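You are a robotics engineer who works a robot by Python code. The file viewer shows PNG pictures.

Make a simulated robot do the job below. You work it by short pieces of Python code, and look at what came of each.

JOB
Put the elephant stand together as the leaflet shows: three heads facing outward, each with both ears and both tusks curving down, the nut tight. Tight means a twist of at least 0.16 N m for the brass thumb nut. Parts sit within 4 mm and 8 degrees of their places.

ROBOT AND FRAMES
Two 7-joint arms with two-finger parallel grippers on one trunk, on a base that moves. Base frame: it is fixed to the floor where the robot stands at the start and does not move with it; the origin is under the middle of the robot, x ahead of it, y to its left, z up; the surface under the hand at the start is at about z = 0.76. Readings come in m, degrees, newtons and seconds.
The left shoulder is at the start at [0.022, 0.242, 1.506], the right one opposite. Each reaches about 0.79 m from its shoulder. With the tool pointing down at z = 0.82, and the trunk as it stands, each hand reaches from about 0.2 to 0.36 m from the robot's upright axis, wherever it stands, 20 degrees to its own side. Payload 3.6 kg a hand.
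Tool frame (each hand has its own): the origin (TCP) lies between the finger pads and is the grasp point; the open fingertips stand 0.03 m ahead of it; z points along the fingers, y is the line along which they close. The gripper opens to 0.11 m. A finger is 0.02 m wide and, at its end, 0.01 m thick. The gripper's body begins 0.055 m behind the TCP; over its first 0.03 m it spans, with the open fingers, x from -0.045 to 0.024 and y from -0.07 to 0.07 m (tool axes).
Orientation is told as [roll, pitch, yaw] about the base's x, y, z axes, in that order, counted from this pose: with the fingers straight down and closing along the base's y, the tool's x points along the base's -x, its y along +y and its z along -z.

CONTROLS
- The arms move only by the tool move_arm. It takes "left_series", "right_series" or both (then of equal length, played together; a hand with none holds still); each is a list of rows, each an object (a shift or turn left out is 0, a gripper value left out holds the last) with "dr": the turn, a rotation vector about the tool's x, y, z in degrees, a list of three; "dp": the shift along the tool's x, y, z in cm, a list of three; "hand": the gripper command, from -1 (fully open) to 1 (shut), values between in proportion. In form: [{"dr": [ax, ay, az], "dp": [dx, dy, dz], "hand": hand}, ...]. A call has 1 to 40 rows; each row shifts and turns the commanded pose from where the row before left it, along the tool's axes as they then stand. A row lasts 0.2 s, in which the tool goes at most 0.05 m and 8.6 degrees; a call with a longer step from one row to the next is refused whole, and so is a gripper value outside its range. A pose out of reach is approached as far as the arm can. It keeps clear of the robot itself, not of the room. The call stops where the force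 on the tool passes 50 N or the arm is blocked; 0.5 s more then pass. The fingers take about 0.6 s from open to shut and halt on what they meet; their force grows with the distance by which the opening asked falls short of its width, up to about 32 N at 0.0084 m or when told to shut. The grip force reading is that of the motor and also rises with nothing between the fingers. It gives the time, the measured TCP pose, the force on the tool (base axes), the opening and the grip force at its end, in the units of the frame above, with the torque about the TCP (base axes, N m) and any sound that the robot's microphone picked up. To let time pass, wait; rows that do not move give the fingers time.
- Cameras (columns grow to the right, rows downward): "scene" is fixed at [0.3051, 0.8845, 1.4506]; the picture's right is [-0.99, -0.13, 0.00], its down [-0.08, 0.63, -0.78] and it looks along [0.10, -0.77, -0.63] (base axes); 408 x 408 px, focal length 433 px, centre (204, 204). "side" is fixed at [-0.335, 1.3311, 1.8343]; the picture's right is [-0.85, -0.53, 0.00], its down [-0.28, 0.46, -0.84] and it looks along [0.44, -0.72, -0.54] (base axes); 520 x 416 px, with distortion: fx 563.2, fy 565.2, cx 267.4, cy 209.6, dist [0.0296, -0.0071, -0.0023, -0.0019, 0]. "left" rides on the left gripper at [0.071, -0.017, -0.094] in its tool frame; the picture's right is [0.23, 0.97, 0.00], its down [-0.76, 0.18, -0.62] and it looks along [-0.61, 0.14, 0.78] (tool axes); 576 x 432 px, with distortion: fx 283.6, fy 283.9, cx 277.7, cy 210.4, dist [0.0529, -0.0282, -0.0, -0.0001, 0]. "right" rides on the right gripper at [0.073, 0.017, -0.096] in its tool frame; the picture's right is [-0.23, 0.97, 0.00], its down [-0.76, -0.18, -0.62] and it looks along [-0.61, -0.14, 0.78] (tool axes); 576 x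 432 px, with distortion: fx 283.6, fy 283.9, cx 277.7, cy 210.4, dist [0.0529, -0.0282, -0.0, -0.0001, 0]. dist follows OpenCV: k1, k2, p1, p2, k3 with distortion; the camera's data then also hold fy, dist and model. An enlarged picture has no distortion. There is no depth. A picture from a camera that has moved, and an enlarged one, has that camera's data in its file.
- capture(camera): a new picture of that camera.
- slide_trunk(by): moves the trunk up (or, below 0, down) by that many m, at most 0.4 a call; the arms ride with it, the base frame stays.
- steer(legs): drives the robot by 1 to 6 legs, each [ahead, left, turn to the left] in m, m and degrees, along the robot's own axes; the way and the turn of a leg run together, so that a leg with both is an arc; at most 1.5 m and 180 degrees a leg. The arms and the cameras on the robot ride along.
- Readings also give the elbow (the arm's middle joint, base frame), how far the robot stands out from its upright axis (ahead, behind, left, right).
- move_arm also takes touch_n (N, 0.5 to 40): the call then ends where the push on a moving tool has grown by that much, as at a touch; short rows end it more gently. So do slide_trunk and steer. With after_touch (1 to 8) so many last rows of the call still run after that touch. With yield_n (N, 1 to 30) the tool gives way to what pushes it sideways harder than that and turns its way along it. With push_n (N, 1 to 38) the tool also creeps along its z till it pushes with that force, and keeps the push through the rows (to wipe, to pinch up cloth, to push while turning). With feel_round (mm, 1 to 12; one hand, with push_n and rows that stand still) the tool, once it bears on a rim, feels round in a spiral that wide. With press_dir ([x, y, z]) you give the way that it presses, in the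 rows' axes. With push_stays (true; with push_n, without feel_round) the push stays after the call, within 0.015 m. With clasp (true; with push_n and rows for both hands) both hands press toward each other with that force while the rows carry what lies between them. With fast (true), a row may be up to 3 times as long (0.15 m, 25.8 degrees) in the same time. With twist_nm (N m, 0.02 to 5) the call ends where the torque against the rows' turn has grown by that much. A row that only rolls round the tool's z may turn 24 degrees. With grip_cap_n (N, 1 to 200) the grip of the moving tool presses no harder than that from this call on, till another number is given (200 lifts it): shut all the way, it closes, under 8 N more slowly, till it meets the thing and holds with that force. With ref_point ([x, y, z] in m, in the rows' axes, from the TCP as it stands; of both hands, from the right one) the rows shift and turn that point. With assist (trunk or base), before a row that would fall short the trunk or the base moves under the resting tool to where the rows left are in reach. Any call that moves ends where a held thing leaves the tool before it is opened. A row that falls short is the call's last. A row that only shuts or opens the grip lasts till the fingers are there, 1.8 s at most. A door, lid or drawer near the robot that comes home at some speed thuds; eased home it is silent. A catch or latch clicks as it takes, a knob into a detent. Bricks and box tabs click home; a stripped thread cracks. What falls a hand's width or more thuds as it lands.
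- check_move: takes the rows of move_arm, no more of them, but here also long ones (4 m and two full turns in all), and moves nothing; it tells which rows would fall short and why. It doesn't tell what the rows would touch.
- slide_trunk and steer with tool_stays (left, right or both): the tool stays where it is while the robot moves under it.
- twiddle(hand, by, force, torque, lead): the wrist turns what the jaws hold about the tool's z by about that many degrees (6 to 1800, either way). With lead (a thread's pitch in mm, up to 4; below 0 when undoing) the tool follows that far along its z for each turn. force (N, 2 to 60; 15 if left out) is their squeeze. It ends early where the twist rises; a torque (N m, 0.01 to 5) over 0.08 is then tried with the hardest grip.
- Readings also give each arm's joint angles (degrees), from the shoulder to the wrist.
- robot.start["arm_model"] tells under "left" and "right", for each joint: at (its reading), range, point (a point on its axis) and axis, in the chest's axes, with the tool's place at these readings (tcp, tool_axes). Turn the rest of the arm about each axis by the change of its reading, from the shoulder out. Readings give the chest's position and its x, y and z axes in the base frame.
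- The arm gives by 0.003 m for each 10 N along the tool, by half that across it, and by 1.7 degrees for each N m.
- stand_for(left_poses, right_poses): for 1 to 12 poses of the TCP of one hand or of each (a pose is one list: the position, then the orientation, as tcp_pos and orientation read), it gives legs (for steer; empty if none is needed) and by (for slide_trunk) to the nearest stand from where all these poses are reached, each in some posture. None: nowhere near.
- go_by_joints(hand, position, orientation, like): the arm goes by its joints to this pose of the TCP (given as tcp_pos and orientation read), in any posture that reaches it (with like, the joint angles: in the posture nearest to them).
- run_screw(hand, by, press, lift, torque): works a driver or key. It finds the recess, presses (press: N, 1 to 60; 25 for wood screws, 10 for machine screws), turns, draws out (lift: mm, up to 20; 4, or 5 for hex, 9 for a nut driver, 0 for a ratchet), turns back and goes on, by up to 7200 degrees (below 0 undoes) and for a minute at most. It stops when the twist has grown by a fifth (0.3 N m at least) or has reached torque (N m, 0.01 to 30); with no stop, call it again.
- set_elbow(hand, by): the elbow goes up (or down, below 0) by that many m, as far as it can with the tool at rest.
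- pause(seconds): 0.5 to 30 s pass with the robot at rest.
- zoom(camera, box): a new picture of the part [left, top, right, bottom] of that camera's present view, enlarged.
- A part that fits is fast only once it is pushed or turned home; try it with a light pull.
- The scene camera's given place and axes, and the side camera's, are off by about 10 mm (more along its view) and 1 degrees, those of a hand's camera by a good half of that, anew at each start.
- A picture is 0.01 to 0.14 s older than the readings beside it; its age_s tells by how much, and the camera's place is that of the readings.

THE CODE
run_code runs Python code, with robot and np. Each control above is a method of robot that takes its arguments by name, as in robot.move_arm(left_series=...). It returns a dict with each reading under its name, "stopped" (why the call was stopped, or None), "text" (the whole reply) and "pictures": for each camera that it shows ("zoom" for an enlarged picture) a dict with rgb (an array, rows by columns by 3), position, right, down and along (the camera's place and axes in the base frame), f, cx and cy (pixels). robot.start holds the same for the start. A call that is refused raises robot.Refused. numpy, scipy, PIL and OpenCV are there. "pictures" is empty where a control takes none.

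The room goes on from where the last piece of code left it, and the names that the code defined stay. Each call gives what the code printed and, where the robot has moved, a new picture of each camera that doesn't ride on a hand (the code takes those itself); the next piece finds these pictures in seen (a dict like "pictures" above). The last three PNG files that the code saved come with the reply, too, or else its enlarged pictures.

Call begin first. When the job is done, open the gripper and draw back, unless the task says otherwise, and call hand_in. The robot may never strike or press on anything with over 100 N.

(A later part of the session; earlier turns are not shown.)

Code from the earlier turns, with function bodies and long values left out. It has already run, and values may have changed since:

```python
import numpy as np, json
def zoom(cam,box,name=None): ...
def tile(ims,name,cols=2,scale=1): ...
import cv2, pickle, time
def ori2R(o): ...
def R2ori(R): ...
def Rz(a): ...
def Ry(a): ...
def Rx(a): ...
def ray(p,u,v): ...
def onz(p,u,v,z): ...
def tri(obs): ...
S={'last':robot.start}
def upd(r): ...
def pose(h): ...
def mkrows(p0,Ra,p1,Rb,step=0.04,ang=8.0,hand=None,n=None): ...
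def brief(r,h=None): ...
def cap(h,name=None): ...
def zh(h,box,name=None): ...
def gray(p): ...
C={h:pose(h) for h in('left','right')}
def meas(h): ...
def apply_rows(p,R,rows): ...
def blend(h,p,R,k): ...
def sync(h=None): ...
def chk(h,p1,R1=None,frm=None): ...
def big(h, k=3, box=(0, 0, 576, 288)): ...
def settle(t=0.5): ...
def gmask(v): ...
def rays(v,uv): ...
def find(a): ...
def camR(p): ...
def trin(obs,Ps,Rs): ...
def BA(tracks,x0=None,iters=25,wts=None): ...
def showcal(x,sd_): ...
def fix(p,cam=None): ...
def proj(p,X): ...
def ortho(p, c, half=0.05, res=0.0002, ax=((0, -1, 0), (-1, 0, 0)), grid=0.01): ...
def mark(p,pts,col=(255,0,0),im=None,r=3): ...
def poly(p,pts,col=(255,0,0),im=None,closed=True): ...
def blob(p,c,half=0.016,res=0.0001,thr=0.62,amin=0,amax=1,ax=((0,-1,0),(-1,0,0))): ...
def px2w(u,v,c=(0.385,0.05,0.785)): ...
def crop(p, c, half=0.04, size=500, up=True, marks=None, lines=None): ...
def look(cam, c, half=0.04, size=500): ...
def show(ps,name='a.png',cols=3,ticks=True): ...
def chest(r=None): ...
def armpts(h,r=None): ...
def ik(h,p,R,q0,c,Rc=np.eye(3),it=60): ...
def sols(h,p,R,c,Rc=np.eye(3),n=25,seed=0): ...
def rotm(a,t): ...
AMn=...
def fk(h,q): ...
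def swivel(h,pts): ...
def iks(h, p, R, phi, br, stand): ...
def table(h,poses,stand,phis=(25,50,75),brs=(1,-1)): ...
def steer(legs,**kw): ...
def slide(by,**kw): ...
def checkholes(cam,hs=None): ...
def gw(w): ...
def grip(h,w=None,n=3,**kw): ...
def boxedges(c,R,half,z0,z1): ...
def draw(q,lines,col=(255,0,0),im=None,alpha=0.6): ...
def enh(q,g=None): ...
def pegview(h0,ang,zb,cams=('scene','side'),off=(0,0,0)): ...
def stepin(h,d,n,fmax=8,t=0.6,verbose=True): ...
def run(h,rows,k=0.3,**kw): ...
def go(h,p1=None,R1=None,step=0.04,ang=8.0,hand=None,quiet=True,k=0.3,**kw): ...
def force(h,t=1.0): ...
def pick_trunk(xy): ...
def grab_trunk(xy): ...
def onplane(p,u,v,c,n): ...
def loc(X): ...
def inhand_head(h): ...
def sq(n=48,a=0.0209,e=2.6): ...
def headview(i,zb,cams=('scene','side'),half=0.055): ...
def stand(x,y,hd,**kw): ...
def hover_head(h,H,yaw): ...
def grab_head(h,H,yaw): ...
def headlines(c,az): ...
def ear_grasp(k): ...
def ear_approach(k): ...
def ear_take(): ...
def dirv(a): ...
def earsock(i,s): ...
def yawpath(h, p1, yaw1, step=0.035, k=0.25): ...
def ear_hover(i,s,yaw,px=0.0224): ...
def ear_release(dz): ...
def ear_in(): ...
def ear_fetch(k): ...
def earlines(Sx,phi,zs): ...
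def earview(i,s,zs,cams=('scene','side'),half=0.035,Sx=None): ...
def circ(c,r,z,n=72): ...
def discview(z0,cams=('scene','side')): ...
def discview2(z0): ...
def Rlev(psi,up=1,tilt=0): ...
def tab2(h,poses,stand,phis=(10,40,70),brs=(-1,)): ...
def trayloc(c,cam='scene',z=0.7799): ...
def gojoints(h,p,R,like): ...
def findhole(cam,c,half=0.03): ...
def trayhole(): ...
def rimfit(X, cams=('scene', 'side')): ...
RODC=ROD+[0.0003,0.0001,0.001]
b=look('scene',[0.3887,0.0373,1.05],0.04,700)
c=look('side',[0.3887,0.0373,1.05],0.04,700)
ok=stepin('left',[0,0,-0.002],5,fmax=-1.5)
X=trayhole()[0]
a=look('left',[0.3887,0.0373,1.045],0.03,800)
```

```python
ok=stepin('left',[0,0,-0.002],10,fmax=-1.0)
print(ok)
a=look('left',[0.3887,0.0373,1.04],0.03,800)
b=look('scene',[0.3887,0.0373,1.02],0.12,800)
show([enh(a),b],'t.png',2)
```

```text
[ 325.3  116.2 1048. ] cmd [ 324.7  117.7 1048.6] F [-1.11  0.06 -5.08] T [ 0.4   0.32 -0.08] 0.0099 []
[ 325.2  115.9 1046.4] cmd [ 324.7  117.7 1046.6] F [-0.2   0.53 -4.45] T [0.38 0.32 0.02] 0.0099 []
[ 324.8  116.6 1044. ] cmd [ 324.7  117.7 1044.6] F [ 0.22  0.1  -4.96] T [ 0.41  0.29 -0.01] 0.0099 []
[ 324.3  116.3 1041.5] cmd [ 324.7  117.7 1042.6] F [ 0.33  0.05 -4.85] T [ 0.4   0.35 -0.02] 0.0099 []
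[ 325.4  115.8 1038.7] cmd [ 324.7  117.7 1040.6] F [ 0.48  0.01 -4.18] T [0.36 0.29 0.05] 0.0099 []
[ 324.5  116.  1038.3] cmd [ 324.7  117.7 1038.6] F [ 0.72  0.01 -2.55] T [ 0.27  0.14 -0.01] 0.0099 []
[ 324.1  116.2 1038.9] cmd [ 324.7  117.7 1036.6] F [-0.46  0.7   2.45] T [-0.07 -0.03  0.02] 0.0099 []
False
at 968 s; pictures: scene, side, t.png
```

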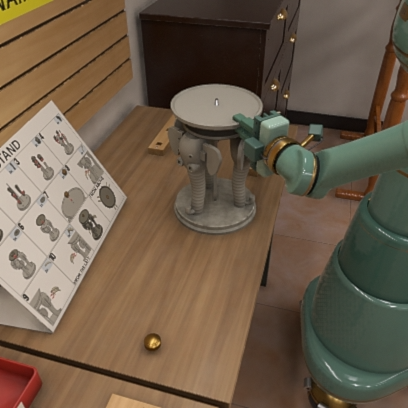

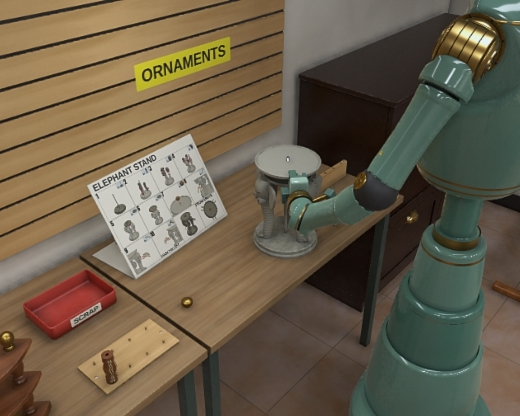

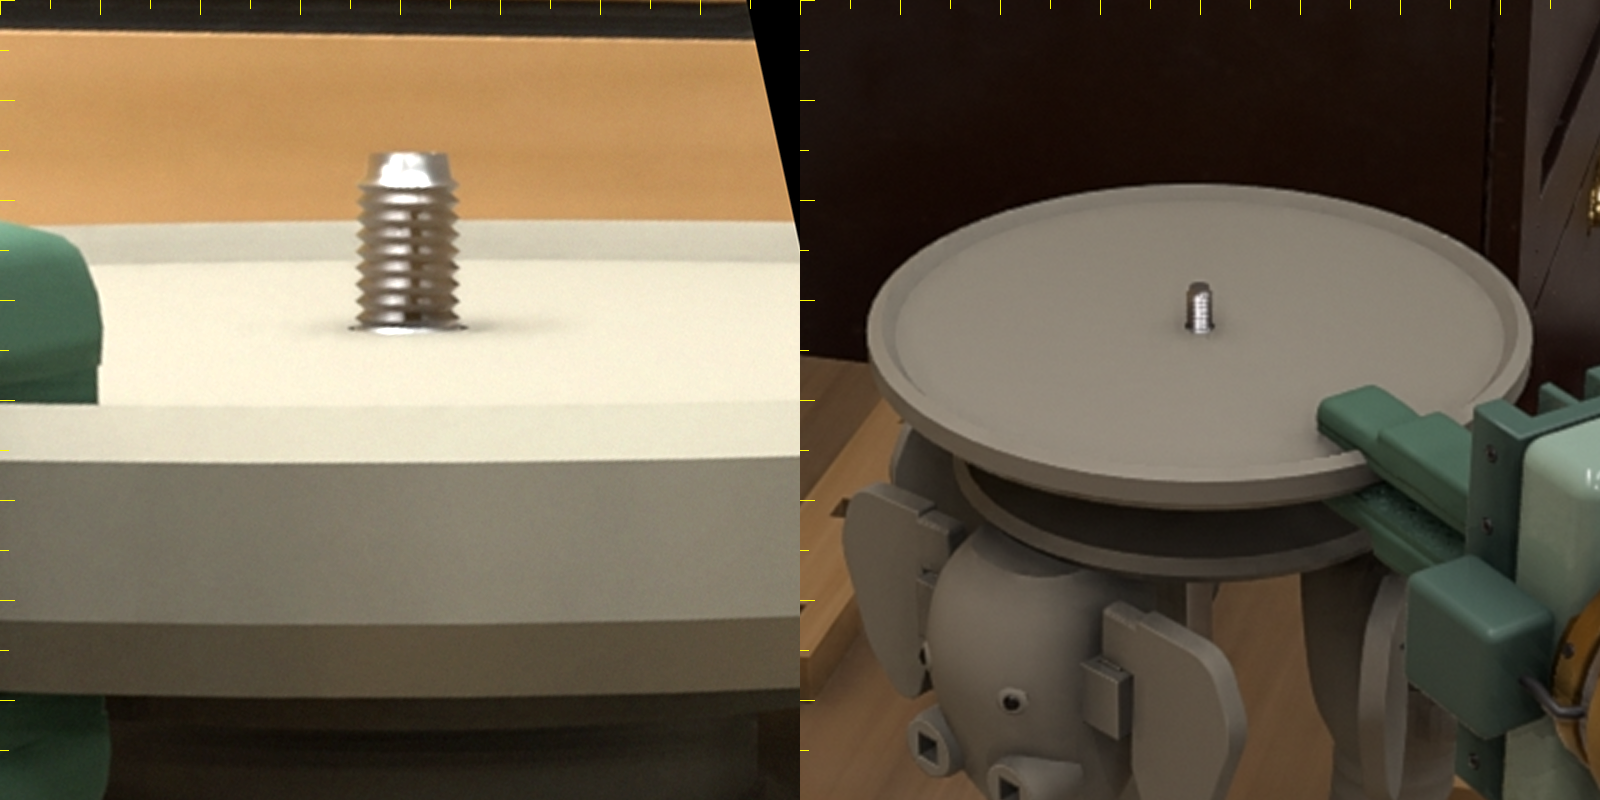

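```python
go('left',C['left'][0]+[0,0,0.001],k=0.0)
r=grip('left',0.024); brief(r,'left')
print(force('left',0.5))
r=go('left',C['left'][0]-0.08*dirv(-52),step=0.01,touch_n=4,quiet=False)
a=look('left',[0.3887,0.0373,1.02],0.08,800)
b=look('scene',[0.3887,0.0373,1.0],0.13,800)
show([enh(a),b],'t.png',2)
```

```text
left p [0.3243 0.1163 1.0388] o [-91.5, -0.2, 38.0] F [-0.6, -0.3, 0.6] T [0.02, 0.03, 0.01] w 0.024 g 0.1 stop None
(array([-0.18, -0.16, -0.06]), array([ 0.02,  0.01, -0.03]))
left p [0.2763 0.1801 1.0377] o [-90.3, 0.2, 37.9] F [-0.5, 0.2, 0.2] T [0.0, 0.02, 0.02] w 0.024 g 0.1 stop None
   err mm [ 0.9 -0.5 -0. ] deg 0.30
at 975 s; pictures: scene, side, t.png
```

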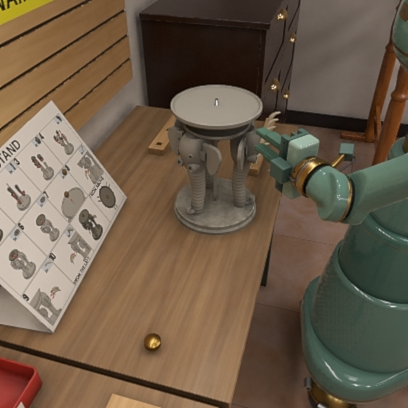

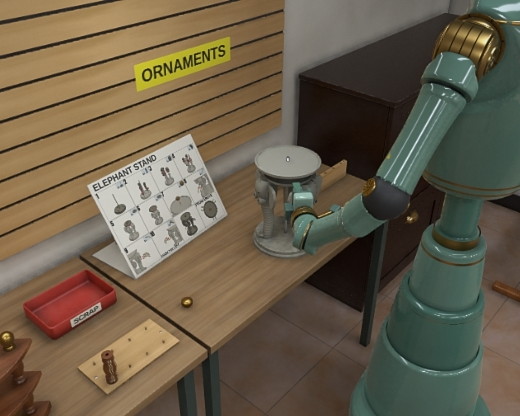

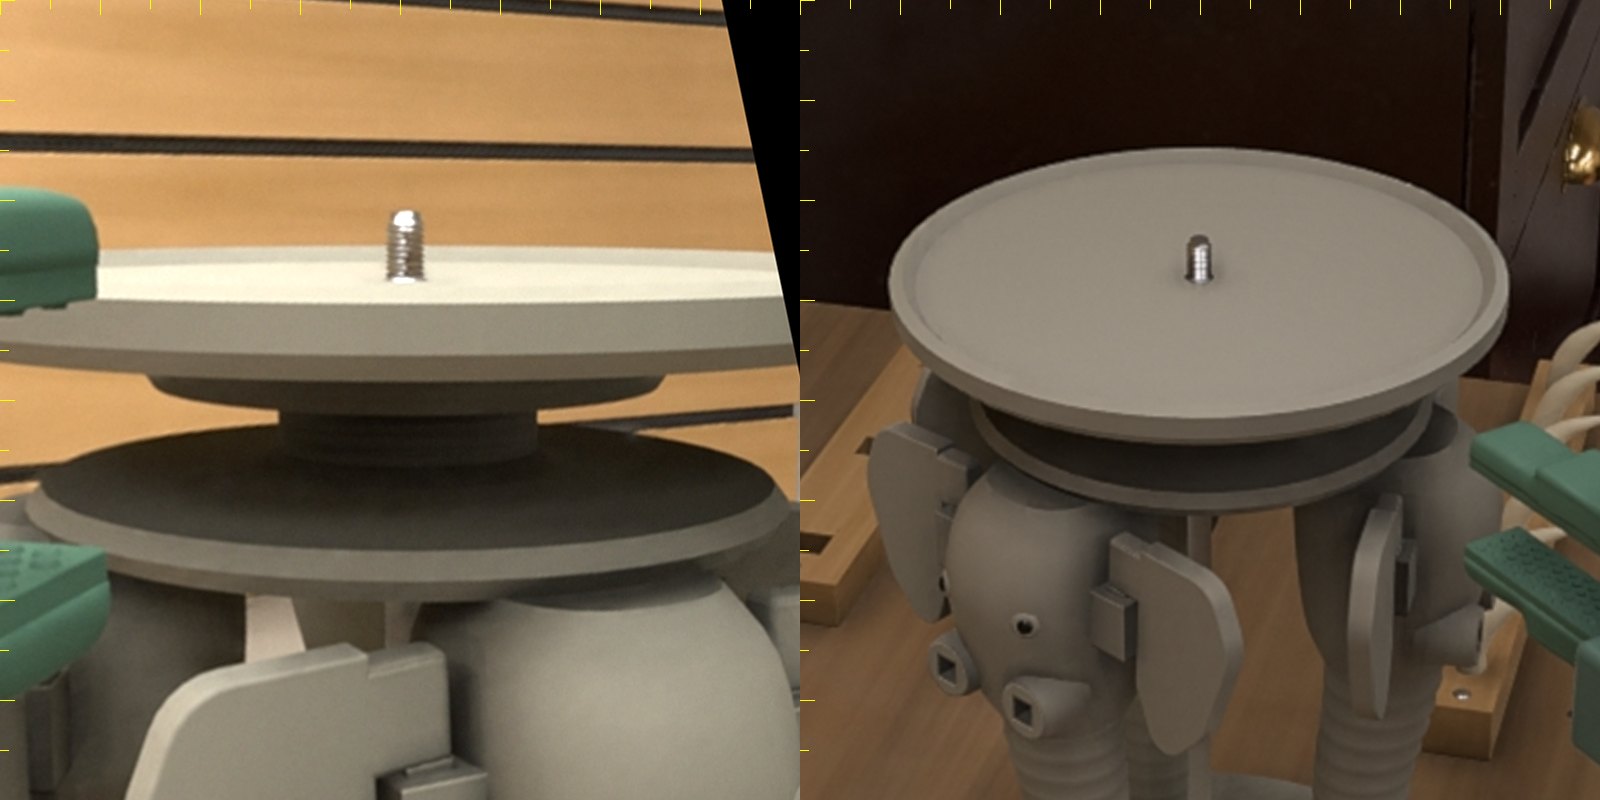

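```python
print(AMn['left']['rg'],AMn['right']['rg'])
for st in [(0,0.08,-10,1.30),(0,0.08,-10,1.45),(-0.03,0.03,-10,1.45)]:
    table('left',[[0.46,0.45,0.7945,0,0,0],[0.46,0.45,0.7945,0,0,-60],[0.3887,0.0373,1.08,0,0,0],[0.3887,0.0373,1.08,0,0,-60],[0.3887,0.0373,1.08,0,0,-120]],st,brs=(-1,))
```

```text
[[ -66.  170.]
 [ -23.  147.]
 [-147.  147.]
 [   2.  144.]
 [-164.  164.]
 [-164.  164.]
 [-172.  172.]] [[ -66.  170.]
 [ -23.  147.]
 [-147.  147.]
 [   2.  144.]
 [-164.  164.]
 [-164.  164.]
 [-172.  172.]]
stand (0, 0.08, -10, 1.3)
[0.46, 0.45, 0.79, 0.0, 0.0, 0.0] -1  | [13, 22, 8, 70, 53, -105, 29] ez1.03 | [13, 36, -13, 70, 67, -96, 38] ez1.06 | [22, 48, -40, 70, 79, -82, 43] ez1.10
[0.46, 0.45, 0.79, 0.0, 0.0, -60.0] -1  | [13, 22, 8, 70, 53, -105, -31] ez1.03 | [13, 36, -13, 70, 67, -96, -22] ez1.06 | [22, 48, -40, 70, 79, -82, -17] ez1.10
[0.39, 0.04, 1.08, 0.0, 0.0, 0.0] -1  | none | [58, 10, -58, 101, 134, -163, 158] ez1.15 X | [76, 17, -79, 101, 121, -123, 135] ez1.23
[0.39, 0.04, 1.08, 0.0, 0.0, -60.0] -1  | none | [58, 10, -58, 101, 134, -163, 98] ez1.15 X | [76, 17, -79, 101, 120, -123, 75] ez1.23
[0.39, 0.04, 1.08, 0.0, 0.0, -120.0] -1  | none | [58, 10, -58, 101, 134, -163, 38] ez1.15 X | [76, 17, -79, 101, 121, -123, 15] ez1.23
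stand (0, 0.08, -10, 1.45)
[0.46, 0.45, 0.79, 0.0, 0.0, 0.0] -1  | none | none | none
[0.46, 0.45, 0.79, 0.0, 0.0, -60.0] -1  | none | none | none
[0.39, 0.04, 1.08, 0.0, 0.0, 0.0] -1  | [31, 2, -46, 91, 81, -144, 117] ez1.19 | [45, 12, -66, 91, 89, -124, 119] ez1.24 | [62, 15, -88, 91, 95, -103, 118] ez1.31
[0.39, 0.04, 1.08, 0.0, 0.0, -60.0] -1  | [31, 2, -46, 91, 81, -144, 57] ez1.19 | [45, 12, -66, 91, 89, -124, 59] ez1.24 | [62, 15, -88, 91, 95, -103, 58] ez1.31
[0.39, 0.04, 1.08, 0.0, 0.0, -120.0] -1  | [31, 2, -46, 91, 81, -144, -3] ez1.19 | [45, 12, -66, 91, 89, -124, -1] ez1.24 | [62, 15, -88, 91, 95, -103, -2] ez1.31
stand (-0.03, 0.03, -10, 1.45)
[0.46, 0.45, 0.79, 0.0, 0.0, 0.0] -1  | none | none | none
[0.46, 0.45, 0.79, 0.0, 0.0, -60.0] -1  | none | none | none
[0.39, 0.04, 1.08, 0.0, 0.0, 0.0] -1  | [30, 6, -39, 92, 82, -145, 110] ez1.19 | [43, 18, -60, 92, 90, -125, 112] ez1.24 | [61, 23, -84, 92, 95, -103, 111] ez1.31
[0.39, 0.04, 1.08, 0.0, 0.0, -60.0] -1  | [30, 6, -39, 92, 82, -145, 50] ez1.19 | [43, 18, -60, 92, 89, -125, 52] ez1.24 | [61, 23, -84, 92, 95, -103, 51] ez1.31
[0.39, 0.04, 1.08, 0.0, 0.0, -120.0] -1  | [30, 6, -39, 92, 82, -145, -10] ez1.19 | [43, 18, -60, 92, 90, -125, -8] ez1.24 | [61, 23, -84, 92, 95, -103, -9] ez1.31
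at 975 s; pictures: none, as the robot has not moved
```

```python
p1=[0.30,0.40,1.16]; R1=Rlev(-15,-1)
print(chk('left',p1,R1,frm=[([0.26,0.25,1.10],Rlev(-45,-1))]))
go('left',[0.26,0.25,1.10],Rlev(-45,-1)); r=go('left',p1,R1,quiet=False)
def curstand():
    x,y,hd=S['last']['robot x, y, heading']; return (x,y,hd,S['last']['chest position'][2])
def simj(h,q1,n=8):
    q0=np.array(S['last'][h+'_joint angles']); c,Rc=chest()
    for t in np.linspace(0,1,n+1):
        p,R,pts,_=fk(h,q0+(np.array(q1)-q0)*t); print('%.2f'%t,'tcp',(c+Rc@p).round(3),'z',(Rc@R[:,2]).round(2),'wrist',(c+Rc@pts[5]).round(2),'elbow',(c+Rc@pts[3]).round(2))
print(r['left_joint angles'])
for yaw in (0,-30,30):
    o=iks('left',[0.30,0.42,1.10],ori2R([0,0,yaw]),50,-1,curstand()); print(yaw,o[0].round(0))
o=iks('left',[0.30,0.42,1.10],ori2R([0,0,0]),50,-1,curstand()); simj('left',o[0])
```

```text
every row is in reach
left p [0.2975 0.3982 1.1608] o [-89.9, 0.1, 75.2] F [0.3, -0.4, 0.0] T [0.0, 0.0, 0.02] w 0.024 g 0.1 stop None
   err mm [-2.5 -1.8  0.8] deg 0.24
[-22.9, 54.9, -8.1, 92.6, 28.4, 33.5, 94.2]
0 [  17.   43.  -10.   83.   84. -118.   42.]
-30 [  17.   43.  -10.   83.   84. -118.   12.]
30 [  17.   43.  -10.   83.   84. -118.   72.]
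0.00 tcp [0.298 0.399 1.162] z [ 0.97 -0.26 -0.  ] wrist [0.11 0.45 1.16] elbow [-0.13  0.46  1.31]
0.12 tcp [0.323 0.415 1.133] z [ 0.97 -0.16 -0.2 ] wrist [0.14 0.45 1.17] elbow [-0.12  0.45  1.3 ]
0.25 tcp [0.337 0.428 1.107] z [ 0.91 -0.08 -0.4 ] wrist [0.16 0.44 1.18] elbow [-0.1   0.45  1.3 ]
0.38 tcp [0.342 0.435 1.085] z [ 0.81 -0.04 -0.58] wrist [0.19 0.44 1.19] elbow [-0.09  0.44  1.29]
0.50 tcp [0.34  0.436 1.069] z [ 0.68 -0.02 -0.74] wrist [0.21 0.44 1.21] elbow [-0.07  0.44  1.28]
0.62 tcp [0.331 0.433 1.063] z [ 0.51 -0.02 -0.86] wrist [0.23 0.44 1.23] elbow [-0.05  0.43  1.28]
0.75 tcp [0.32  0.427 1.065] z [ 0.33 -0.03 -0.94] wrist [0.26 0.43 1.24] elbow [-0.03  0.43  1.28]
0.88 tcp [0.307 0.424 1.077] z [ 0.15 -0.03 -0.99] wrist [0.28 0.43 1.26] elbow [-0.01  0.42  1.28]
1.00 tcp [0.297 0.425 1.097] z [-0.01  0.   -1.  ] wrist [0.3  0.42 1.29] elbow [0.01 0.42 1.28]
at 978 s; pictures: scene, side
```

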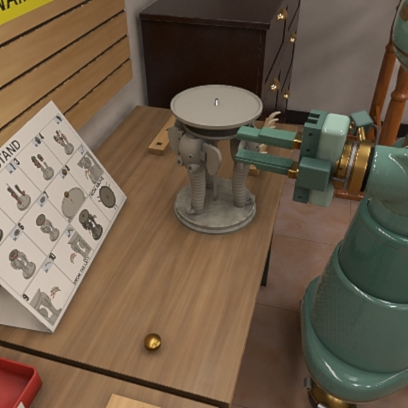

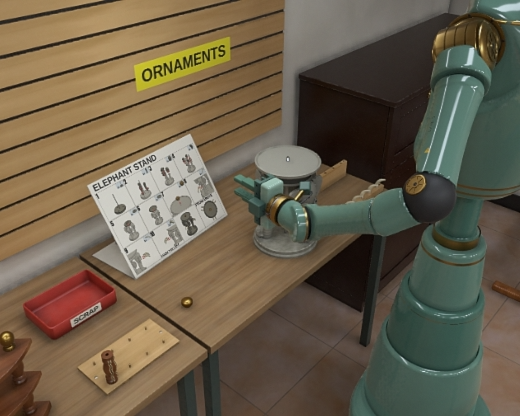

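```python
gojoints('left',[0.30,0.42,1.12],ori2R([0,0,0]),o[0])
stand(0,0.08,-10)
brief(S['last'])
go('left',[0.44,0.43,1.10],[0,0,-30],hand=gw(0.05))
slide(-0.17)
brief(S['last']); print(S['last']['left_joint angles'])
a=look('scene',[0.46,0.45,0.772],0.03,500); b=look('side',[0.46,0.45,0.772],0.03,500); c=look('left',[0.46,0.45,0.772],0.03,500)
NP_=np.array([0.46,0.45])
L=[circ(NP_,0.0155,0.766),circ(NP_,0.0155,0.776)]
show([draw(q,L) for q in (a,b,c)],'t.png',3)
```

```text
left p [0.3004 0.4198 1.1197] o [-0.3, -0.1, -0.2] F [-0.6, -0.7, -2.0] T [0.02, 0.0, 0.0] w 0.024 g 0.1 stop None
[19.1, 46.5, -11.9, 85.8, 89.2, -119.9, 46.0] [0.0107, 0.4266, 1.2946]
stand [0.0027, 0.0895, -9.8] [0.004, 0.0855, 1.4932] None
left p [0.4832 0.4671 1.1195] o [-0.3, 0.0, -9.6] F [-0.1, 0.9, -0.2] T [-0.02, 0.03, 0.02] w 0.024 g 0.0 stop None
right p [ 0.404  -0.2488  1.4963] o [-0.4, 0.2, -14.8] F [0.6, 0.0, -0.3] T [-0.02, -0.01, -0.01] w 0.0744 g 0.0 stop None
chest [0.0195, 0.0822, 1.3235] [-0.435, 0.328] None
left p [0.4386 0.4305 0.9312] o [0.0, -0.1, -29.9] F [-0.3, -0.4, 0.0] T [0.02, 0.0, 0.04] w 0.0499 g 0.2 stop None
right p [ 0.402  -0.2492  1.3272] o [-0.3, 0.1, -14.9] F [-0.4, -0.4, 0.5] T [0.02, 0.02, 0.0] w 0.0744 g 0.1 stop None
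[20.9, 64.2, -36.5, 101.4, 90.9, -95.5, 34.8]
at 988 s; pictures: scene, side, t.png
```

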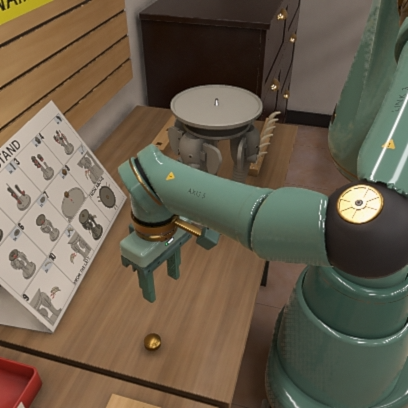

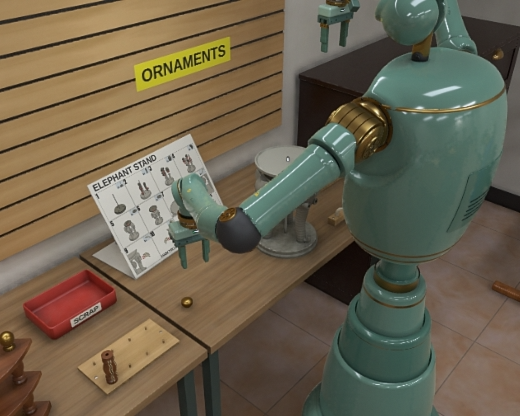

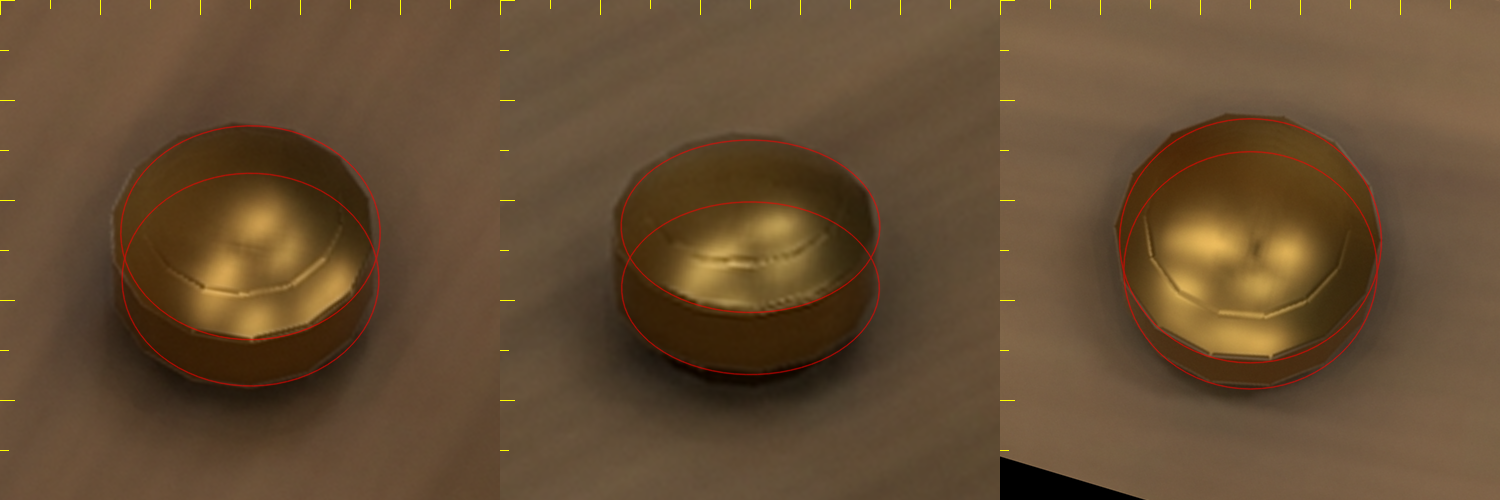

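```python
NP=np.array([0.4608,0.4501])
go('left',[NP[0],NP[1],0.85],[0,0,-30])
c=look('left',[NP[0],NP[1],0.776],0.025,600)
im=ortho(c['raw'],[NP[0],NP[1],0.776],0.022,0.00005,grid=0.005)
o_=im.copy()
for a_ in range(0,360,30):
    d=dirv(a_); cv2.putText(o_,str(a_),(int(440-d[1]*390)-15,int(440-d[0]*390)),0,0.6,(255,255,255),1)
cv2.circle(o_,(440,440),310,(255,0,0),1)
show([o_],'t.png',1)
```

```text
at 989 s; pictures: scene, side, t.png
```

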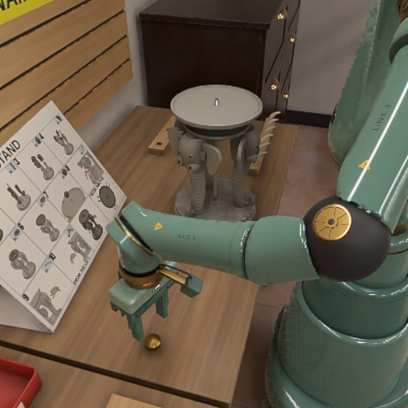

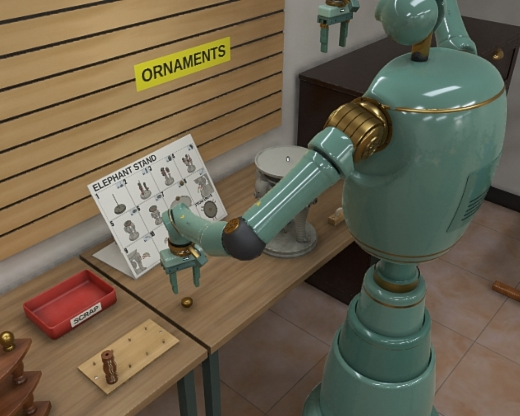

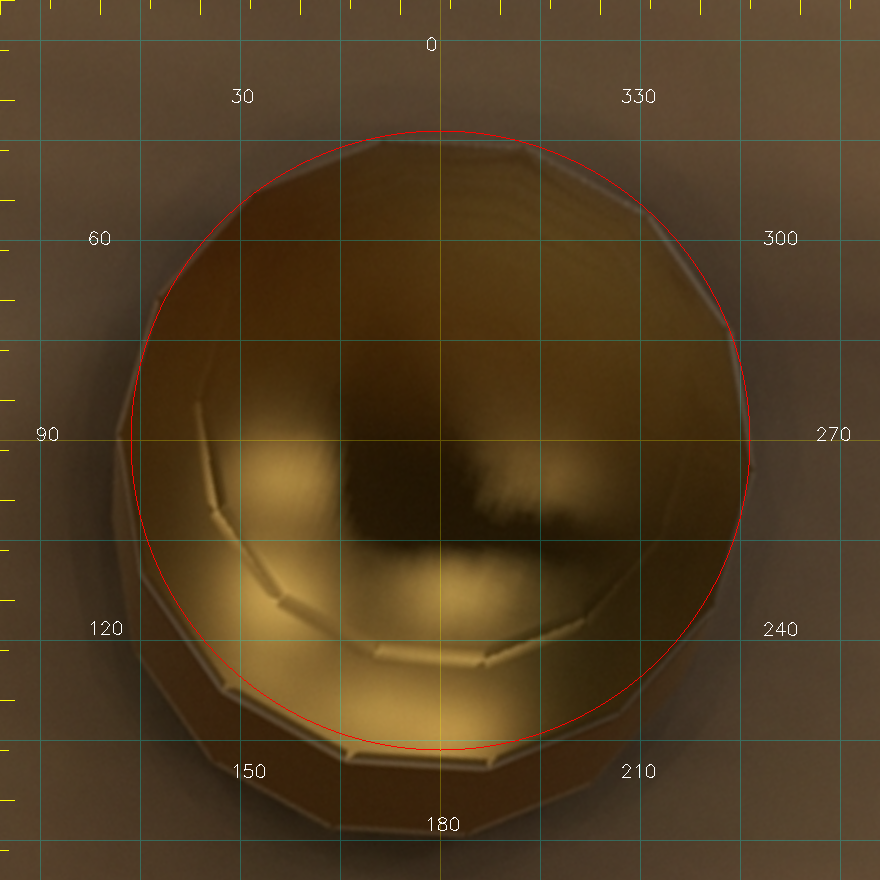

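```python
NP=np.array([0.4606,0.4501])
go('left',[NP[0],NP[1],0.82],[0,0,-15.7])
r=go('left',[NP[0],NP[1],0.7945],[0,0,-15.7],step=0.01,touch_n=4,quiet=False)
r=grip('left',None); brief(r,'left'); print(force('left',0.5))
NG=meas('left')
r=go('left',[NP[0],NP[1],0.86],step=0.02,quiet=False)
p_,R_=meas('left'); cz=p_[2]-0.7945
def nutlines(p,dz=0):
    return [circ(p,0.0158,p[2]-0.0285),circ(p,0.0158,p[2]-0.0187)]
qs=[look(cam,p_-[0,0,0.025],0.03,600) for cam in('scene','side','left')]
show([draw(q,nutlines(p_)) for q in qs],'t.png',3)
```

```text
left p [0.4602 0.4518 0.7937] o [0.0, 0.0, -15.9] F [-0.3, 0.3, -0.2] T [-0.01, 0.02, 0.01] w 0.0499 g 0.2 stop None
   err mm [-0.4  1.7 -0.8] deg 0.20
left p [0.4618 0.4505 0.7929] o [0.3, 0.4, -16.1] F [0.0, -1.1, 0.4] T [0.01, 0.02, 0.01] w 0.0312 g 31.5 stop None
(array([-0.06,  0.04, -0.29]), array([ 0.02, -0.02, -0.01]))
left p [0.4592 0.4504 0.8603] o [0.0, 0.0, -16.0] F [-0.5, 0.6, -0.6] T [0.0, -0.04, -0.02] w 0.0312 g 31.5 stop None
   err mm [-1.4  0.3  0.3] deg 0.21
at 994 s; pictures: scene, side, t.png
```

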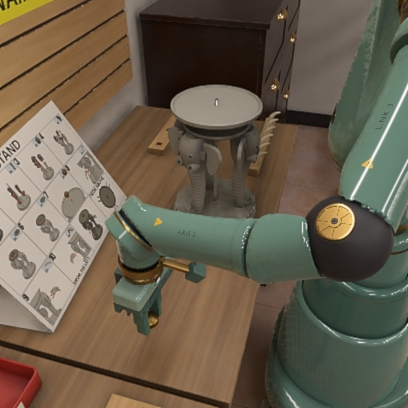

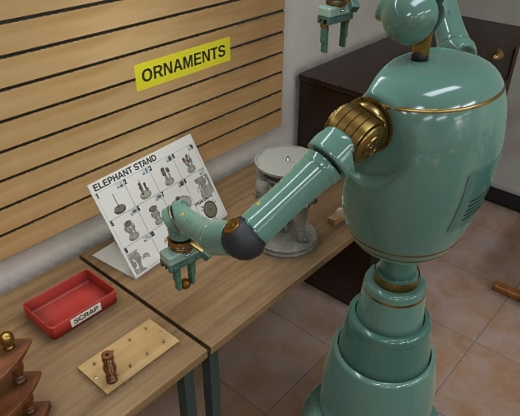

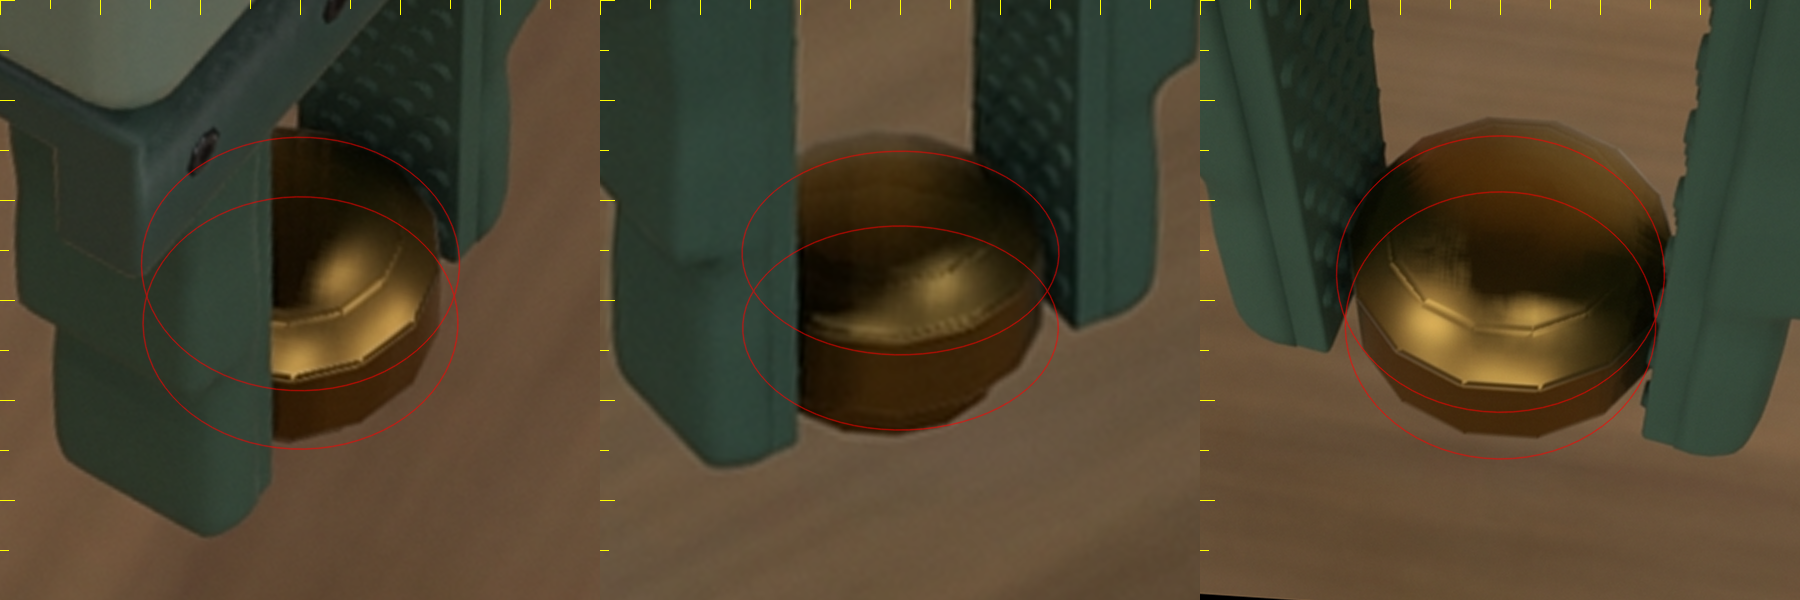

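```python
go('left',[0.44,0.40,1.0],[0,0,-45])
slide(0.15)
print(chk('left',[0.3887,0.0373,1.12],[0,0,-73],frm=[([0.3887,0.0373,1.16],[0,0,-73])]))
brief(S['last'])
```

```text
chest [0.0048, 0.0844, 1.4715] [-0.585, 0.178] None
every row is in reach
left p [0.4405 0.3995 1.1486] o [0.2, -0.1, -45.0] F [-0.3, 0.4, -1.8] T [0.03, -0.01, 0.01] w 0.0312 g 32.0 stop None
right p [ 0.4037 -0.2505  1.4769] o [-0.3, 0.2, -14.8] F [-0.4, 0.7, 0.1] T [0.02, 0.03, 0.0] w 0.0744 g 0.1 stop None
at 998 s; pictures: scene, side
```

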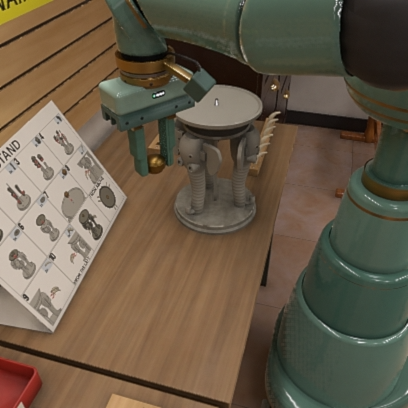

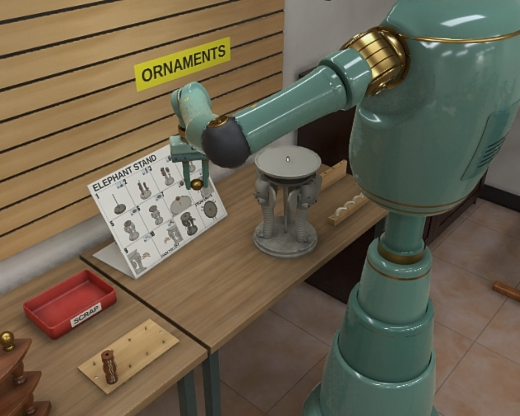

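```python
go('left',[0.3887,0.0373,1.16],[0,0,-73])
r=go('left',[0.3887,0.0373,1.10],[0,0,-73],step=0.02,quiet=False); settle()
print(S['last']['left_joint angles'],S['last']['left_elbow'],S['last']["left joints allow a turn about the tool's z of"])
def nutlines(p):
    return [circ(p,0.0158,p[2]-0.0275),circ(p,0.0158,p[2]-0.0180)]
p_=np.array([RODC[0],RODC[1],C['left'][0][2]])
qs=[look(cam,p_-[0,0,0.035],0.03,640) for cam in('scene','side','left')]
show([draw(q,nutlines(p_)+[circ(RODC,0.003,RODC[2])]) for q in qs],'t.png',3)
```

```text
left p [0.388  0.0366 1.1014] o [0.1, 0.1, -73.1] F [0.3, 0.4, -0.4] T [0.02, 0.04, -0.02] w 0.0312 g 31.5 stop None
   err mm [-0.7 -0.7  1.4] deg 0.17
Traceback (most recent call last):
  File "code127", line 3, in <module>
    print(S['last']['left_joint angles'],S['last']['left_elbow'],S['last']["left joints allow a turn about the tool's z of"])
                                                                 ~~~~~~~~~^^^^^^^^^^^^^^^^^^^^^^^^^^^^^^^^^^^^^^^^^^^^^^^^^^
KeyError: "left joints allow a turn about the tool's z of"
at 1002 s; pictures: scene, side
```

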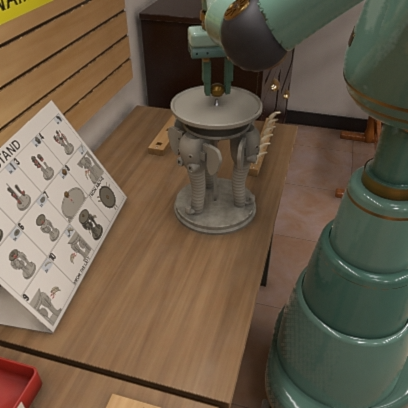

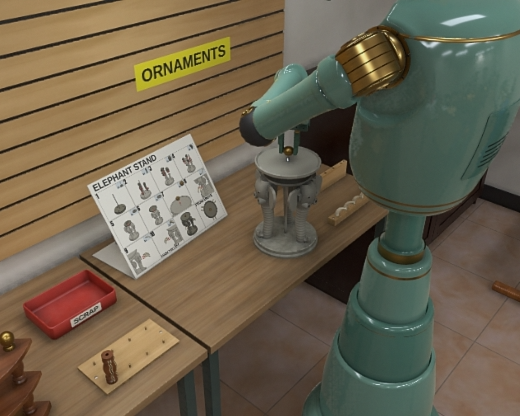

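```python
print(S['last']['left_joint angles'],S['last']['left_elbow'])
def nutlines(p):
    return [circ(p,0.0158,p[2]-0.0275),circ(p,0.0158,p[2]-0.0180)]
def nutview():
    p_=np.array([RODC[0],RODC[1],C['left'][0][2]])
    qs=[look(cam,p_-[0,0,0.035],0.03,640) for cam in('scene','side','left')]
    show([draw(q,nutlines(p_)+[circ(RODC,0.003,RODC[2])]) for q in qs],'t.png',3); return qs
qs=nutview()
```

```text
[50.8, 12.5, -72.8, 90.1, 90.7, -117.6, 46.0] [0.3126, 0.3169, 1.2785]
at 1002 s; pictures: t.png
```

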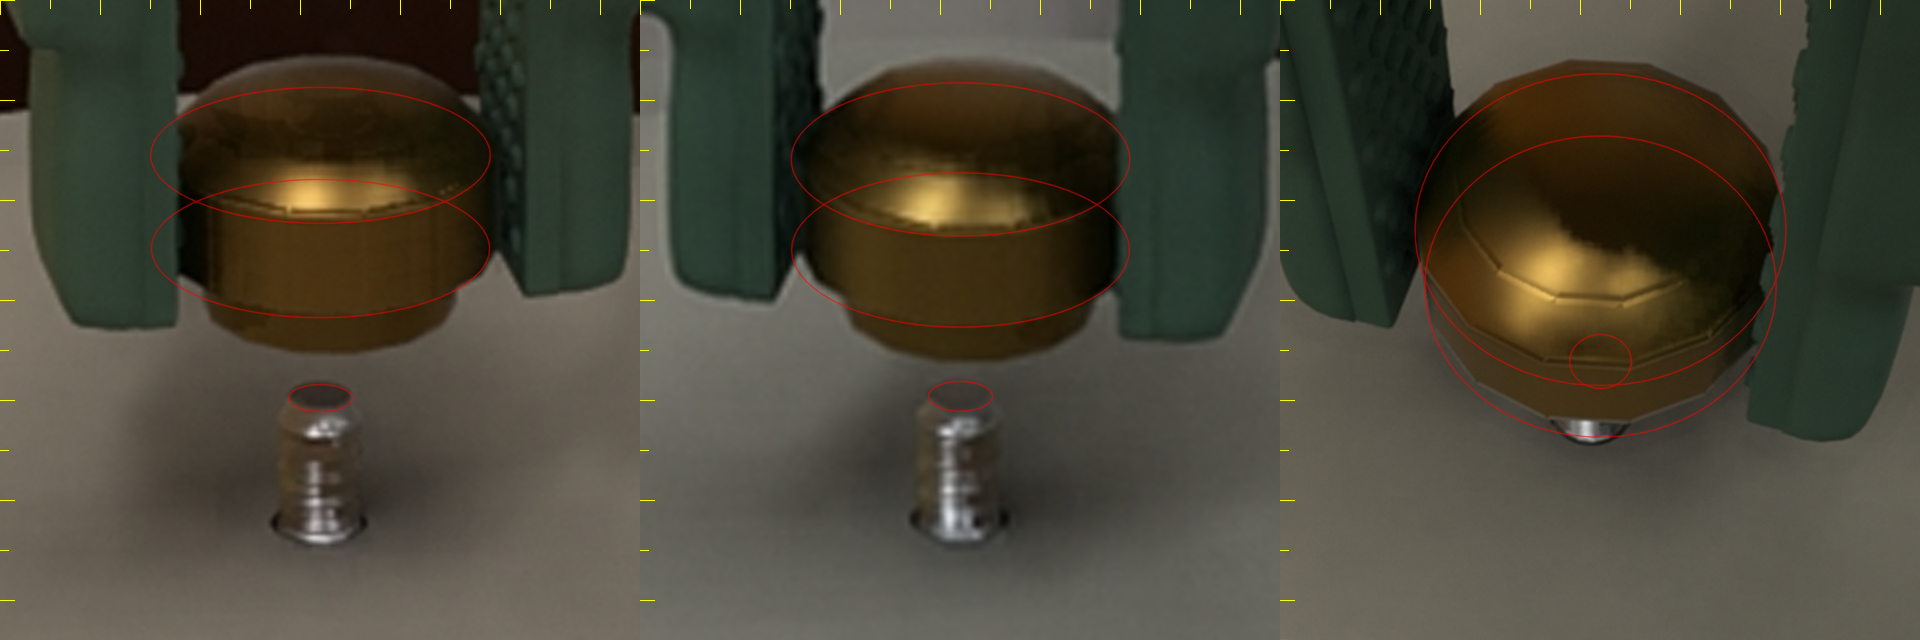

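```python
go('left',C['left'][0]+[0.001,0.0003,-0.007],k=0.0); settle()
print(meas('left')[0],C['left'][0])
qs=nutview()
```

```text
[0.3881 0.0381 1.0951] [0.38949 0.03739 1.09342]
at 1003 s; pictures: scene, side, t.png
```

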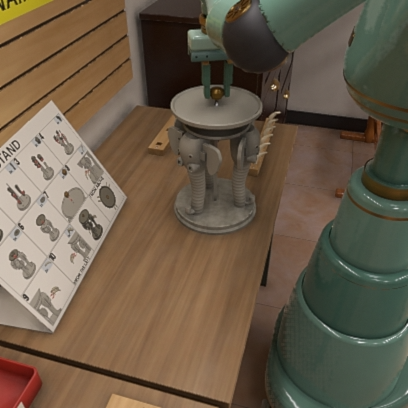

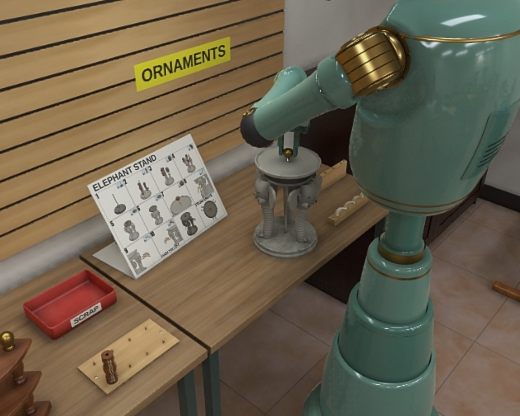

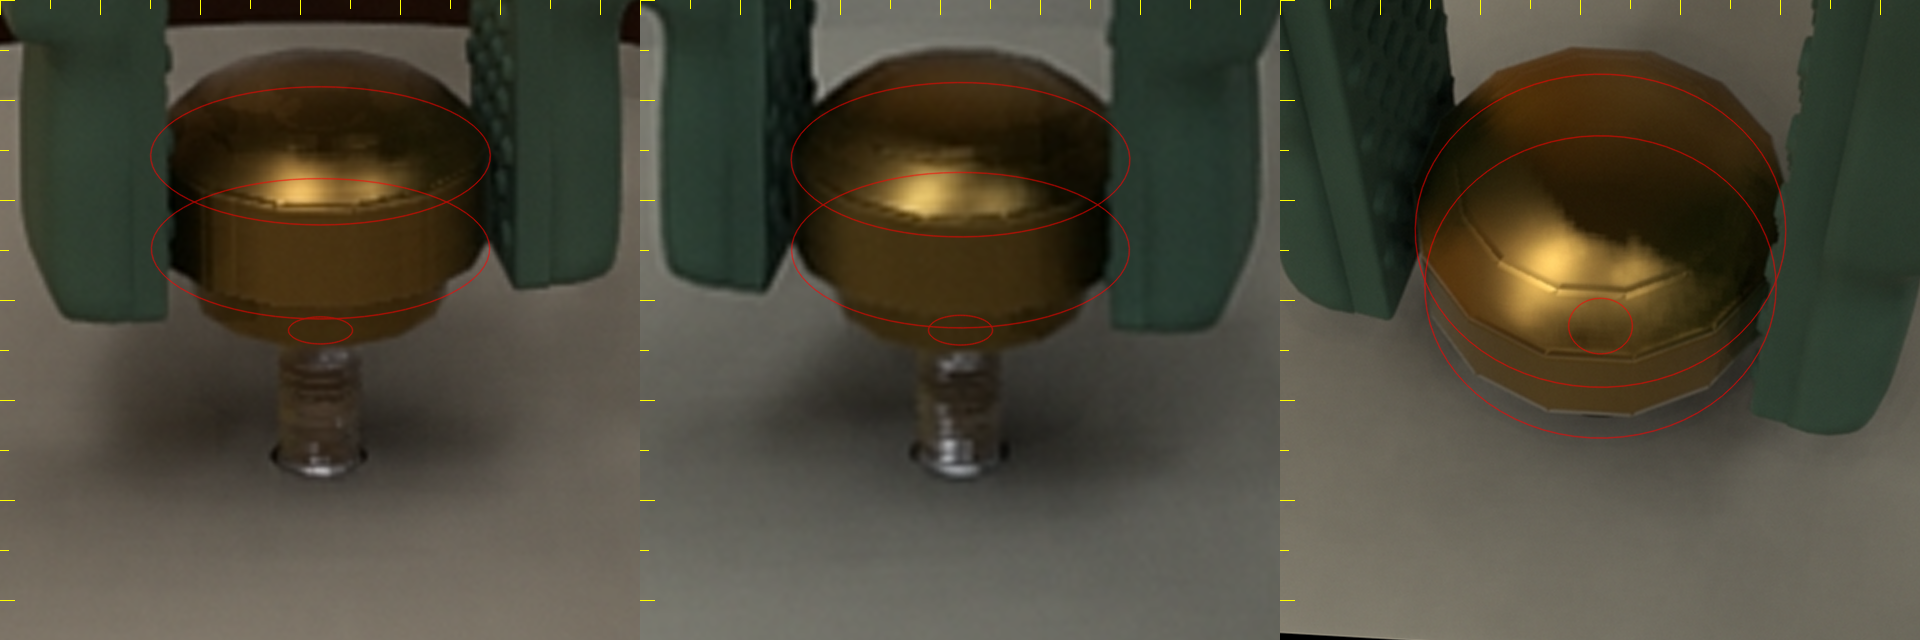

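```python
ok=stepin('left',[0,0,-0.0012],10,fmax=2.5)
qs=nutview()
```

```text
[ 389.4   37.1 1092.6] cmd [ 389.5   37.4 1092.2] F [ 0.24  0.1  -1.05] T [ 0.01 -0.01 -0.04] 0.0312 []
[ 390.2   36.3 1091. ] cmd [ 389.5   37.4 1091. ] F [ 0.26 -0.38 -1.01] T [-0.03 -0.03 -0.03] 0.0312 []
[ 388.4   36.  1090.5] cmd [ 389.5   37.4 1089.8] F [ 0.54  0.29 -0.93] T [ 0.01  0.   -0.02] 0.0312 []
[ 390.    37.  1089.5] cmd [ 389.5   37.4 1088.6] F [-1.18  0.81  0.72] T [0.05 0.03 0.01] 0.0312 []
[ 390.    36.3 1087.8] cmd [ 389.5   37.4 1087.4] F [-1.2   0.24 -0.64] T [ 0.03 -0.01  0.02] 0.0312 []
[ 390.5   36.7 1086. ] cmd [ 389.5   37.4 1086.2] F [-1.55  0.97 -0.68] T [0.03 0.06 0.02] 0.0312 []
[ 389.4   37.4 1085.3] cmd [ 389.5   37.4 1085. ] F [-0.97  0.57 -0.4 ] T [-0.01  0.04  0.01] 0.0312 []
[ 389.4   37.2 1082.9] cmd [ 389.5   37.4 1083.8] F [-1.05  0.25 -1.09] T [0.04 0.05 0.02] 0.0312 []
[ 389.1   37.4 1082.6] cmd [ 389.5   37.4 1082.6] F [-2.12  0.77 -1.01] T [ 0.03  0.08 -0.02] 0.0312 []
[ 389.    37.4 1082.6] cmd [ 389.5   37.4 1081.4] F [-2.    1.29  3.14] T [0.07 0.09 0.  ] 0.0312 []
at 1013 s; pictures: scene, side, t.png
```

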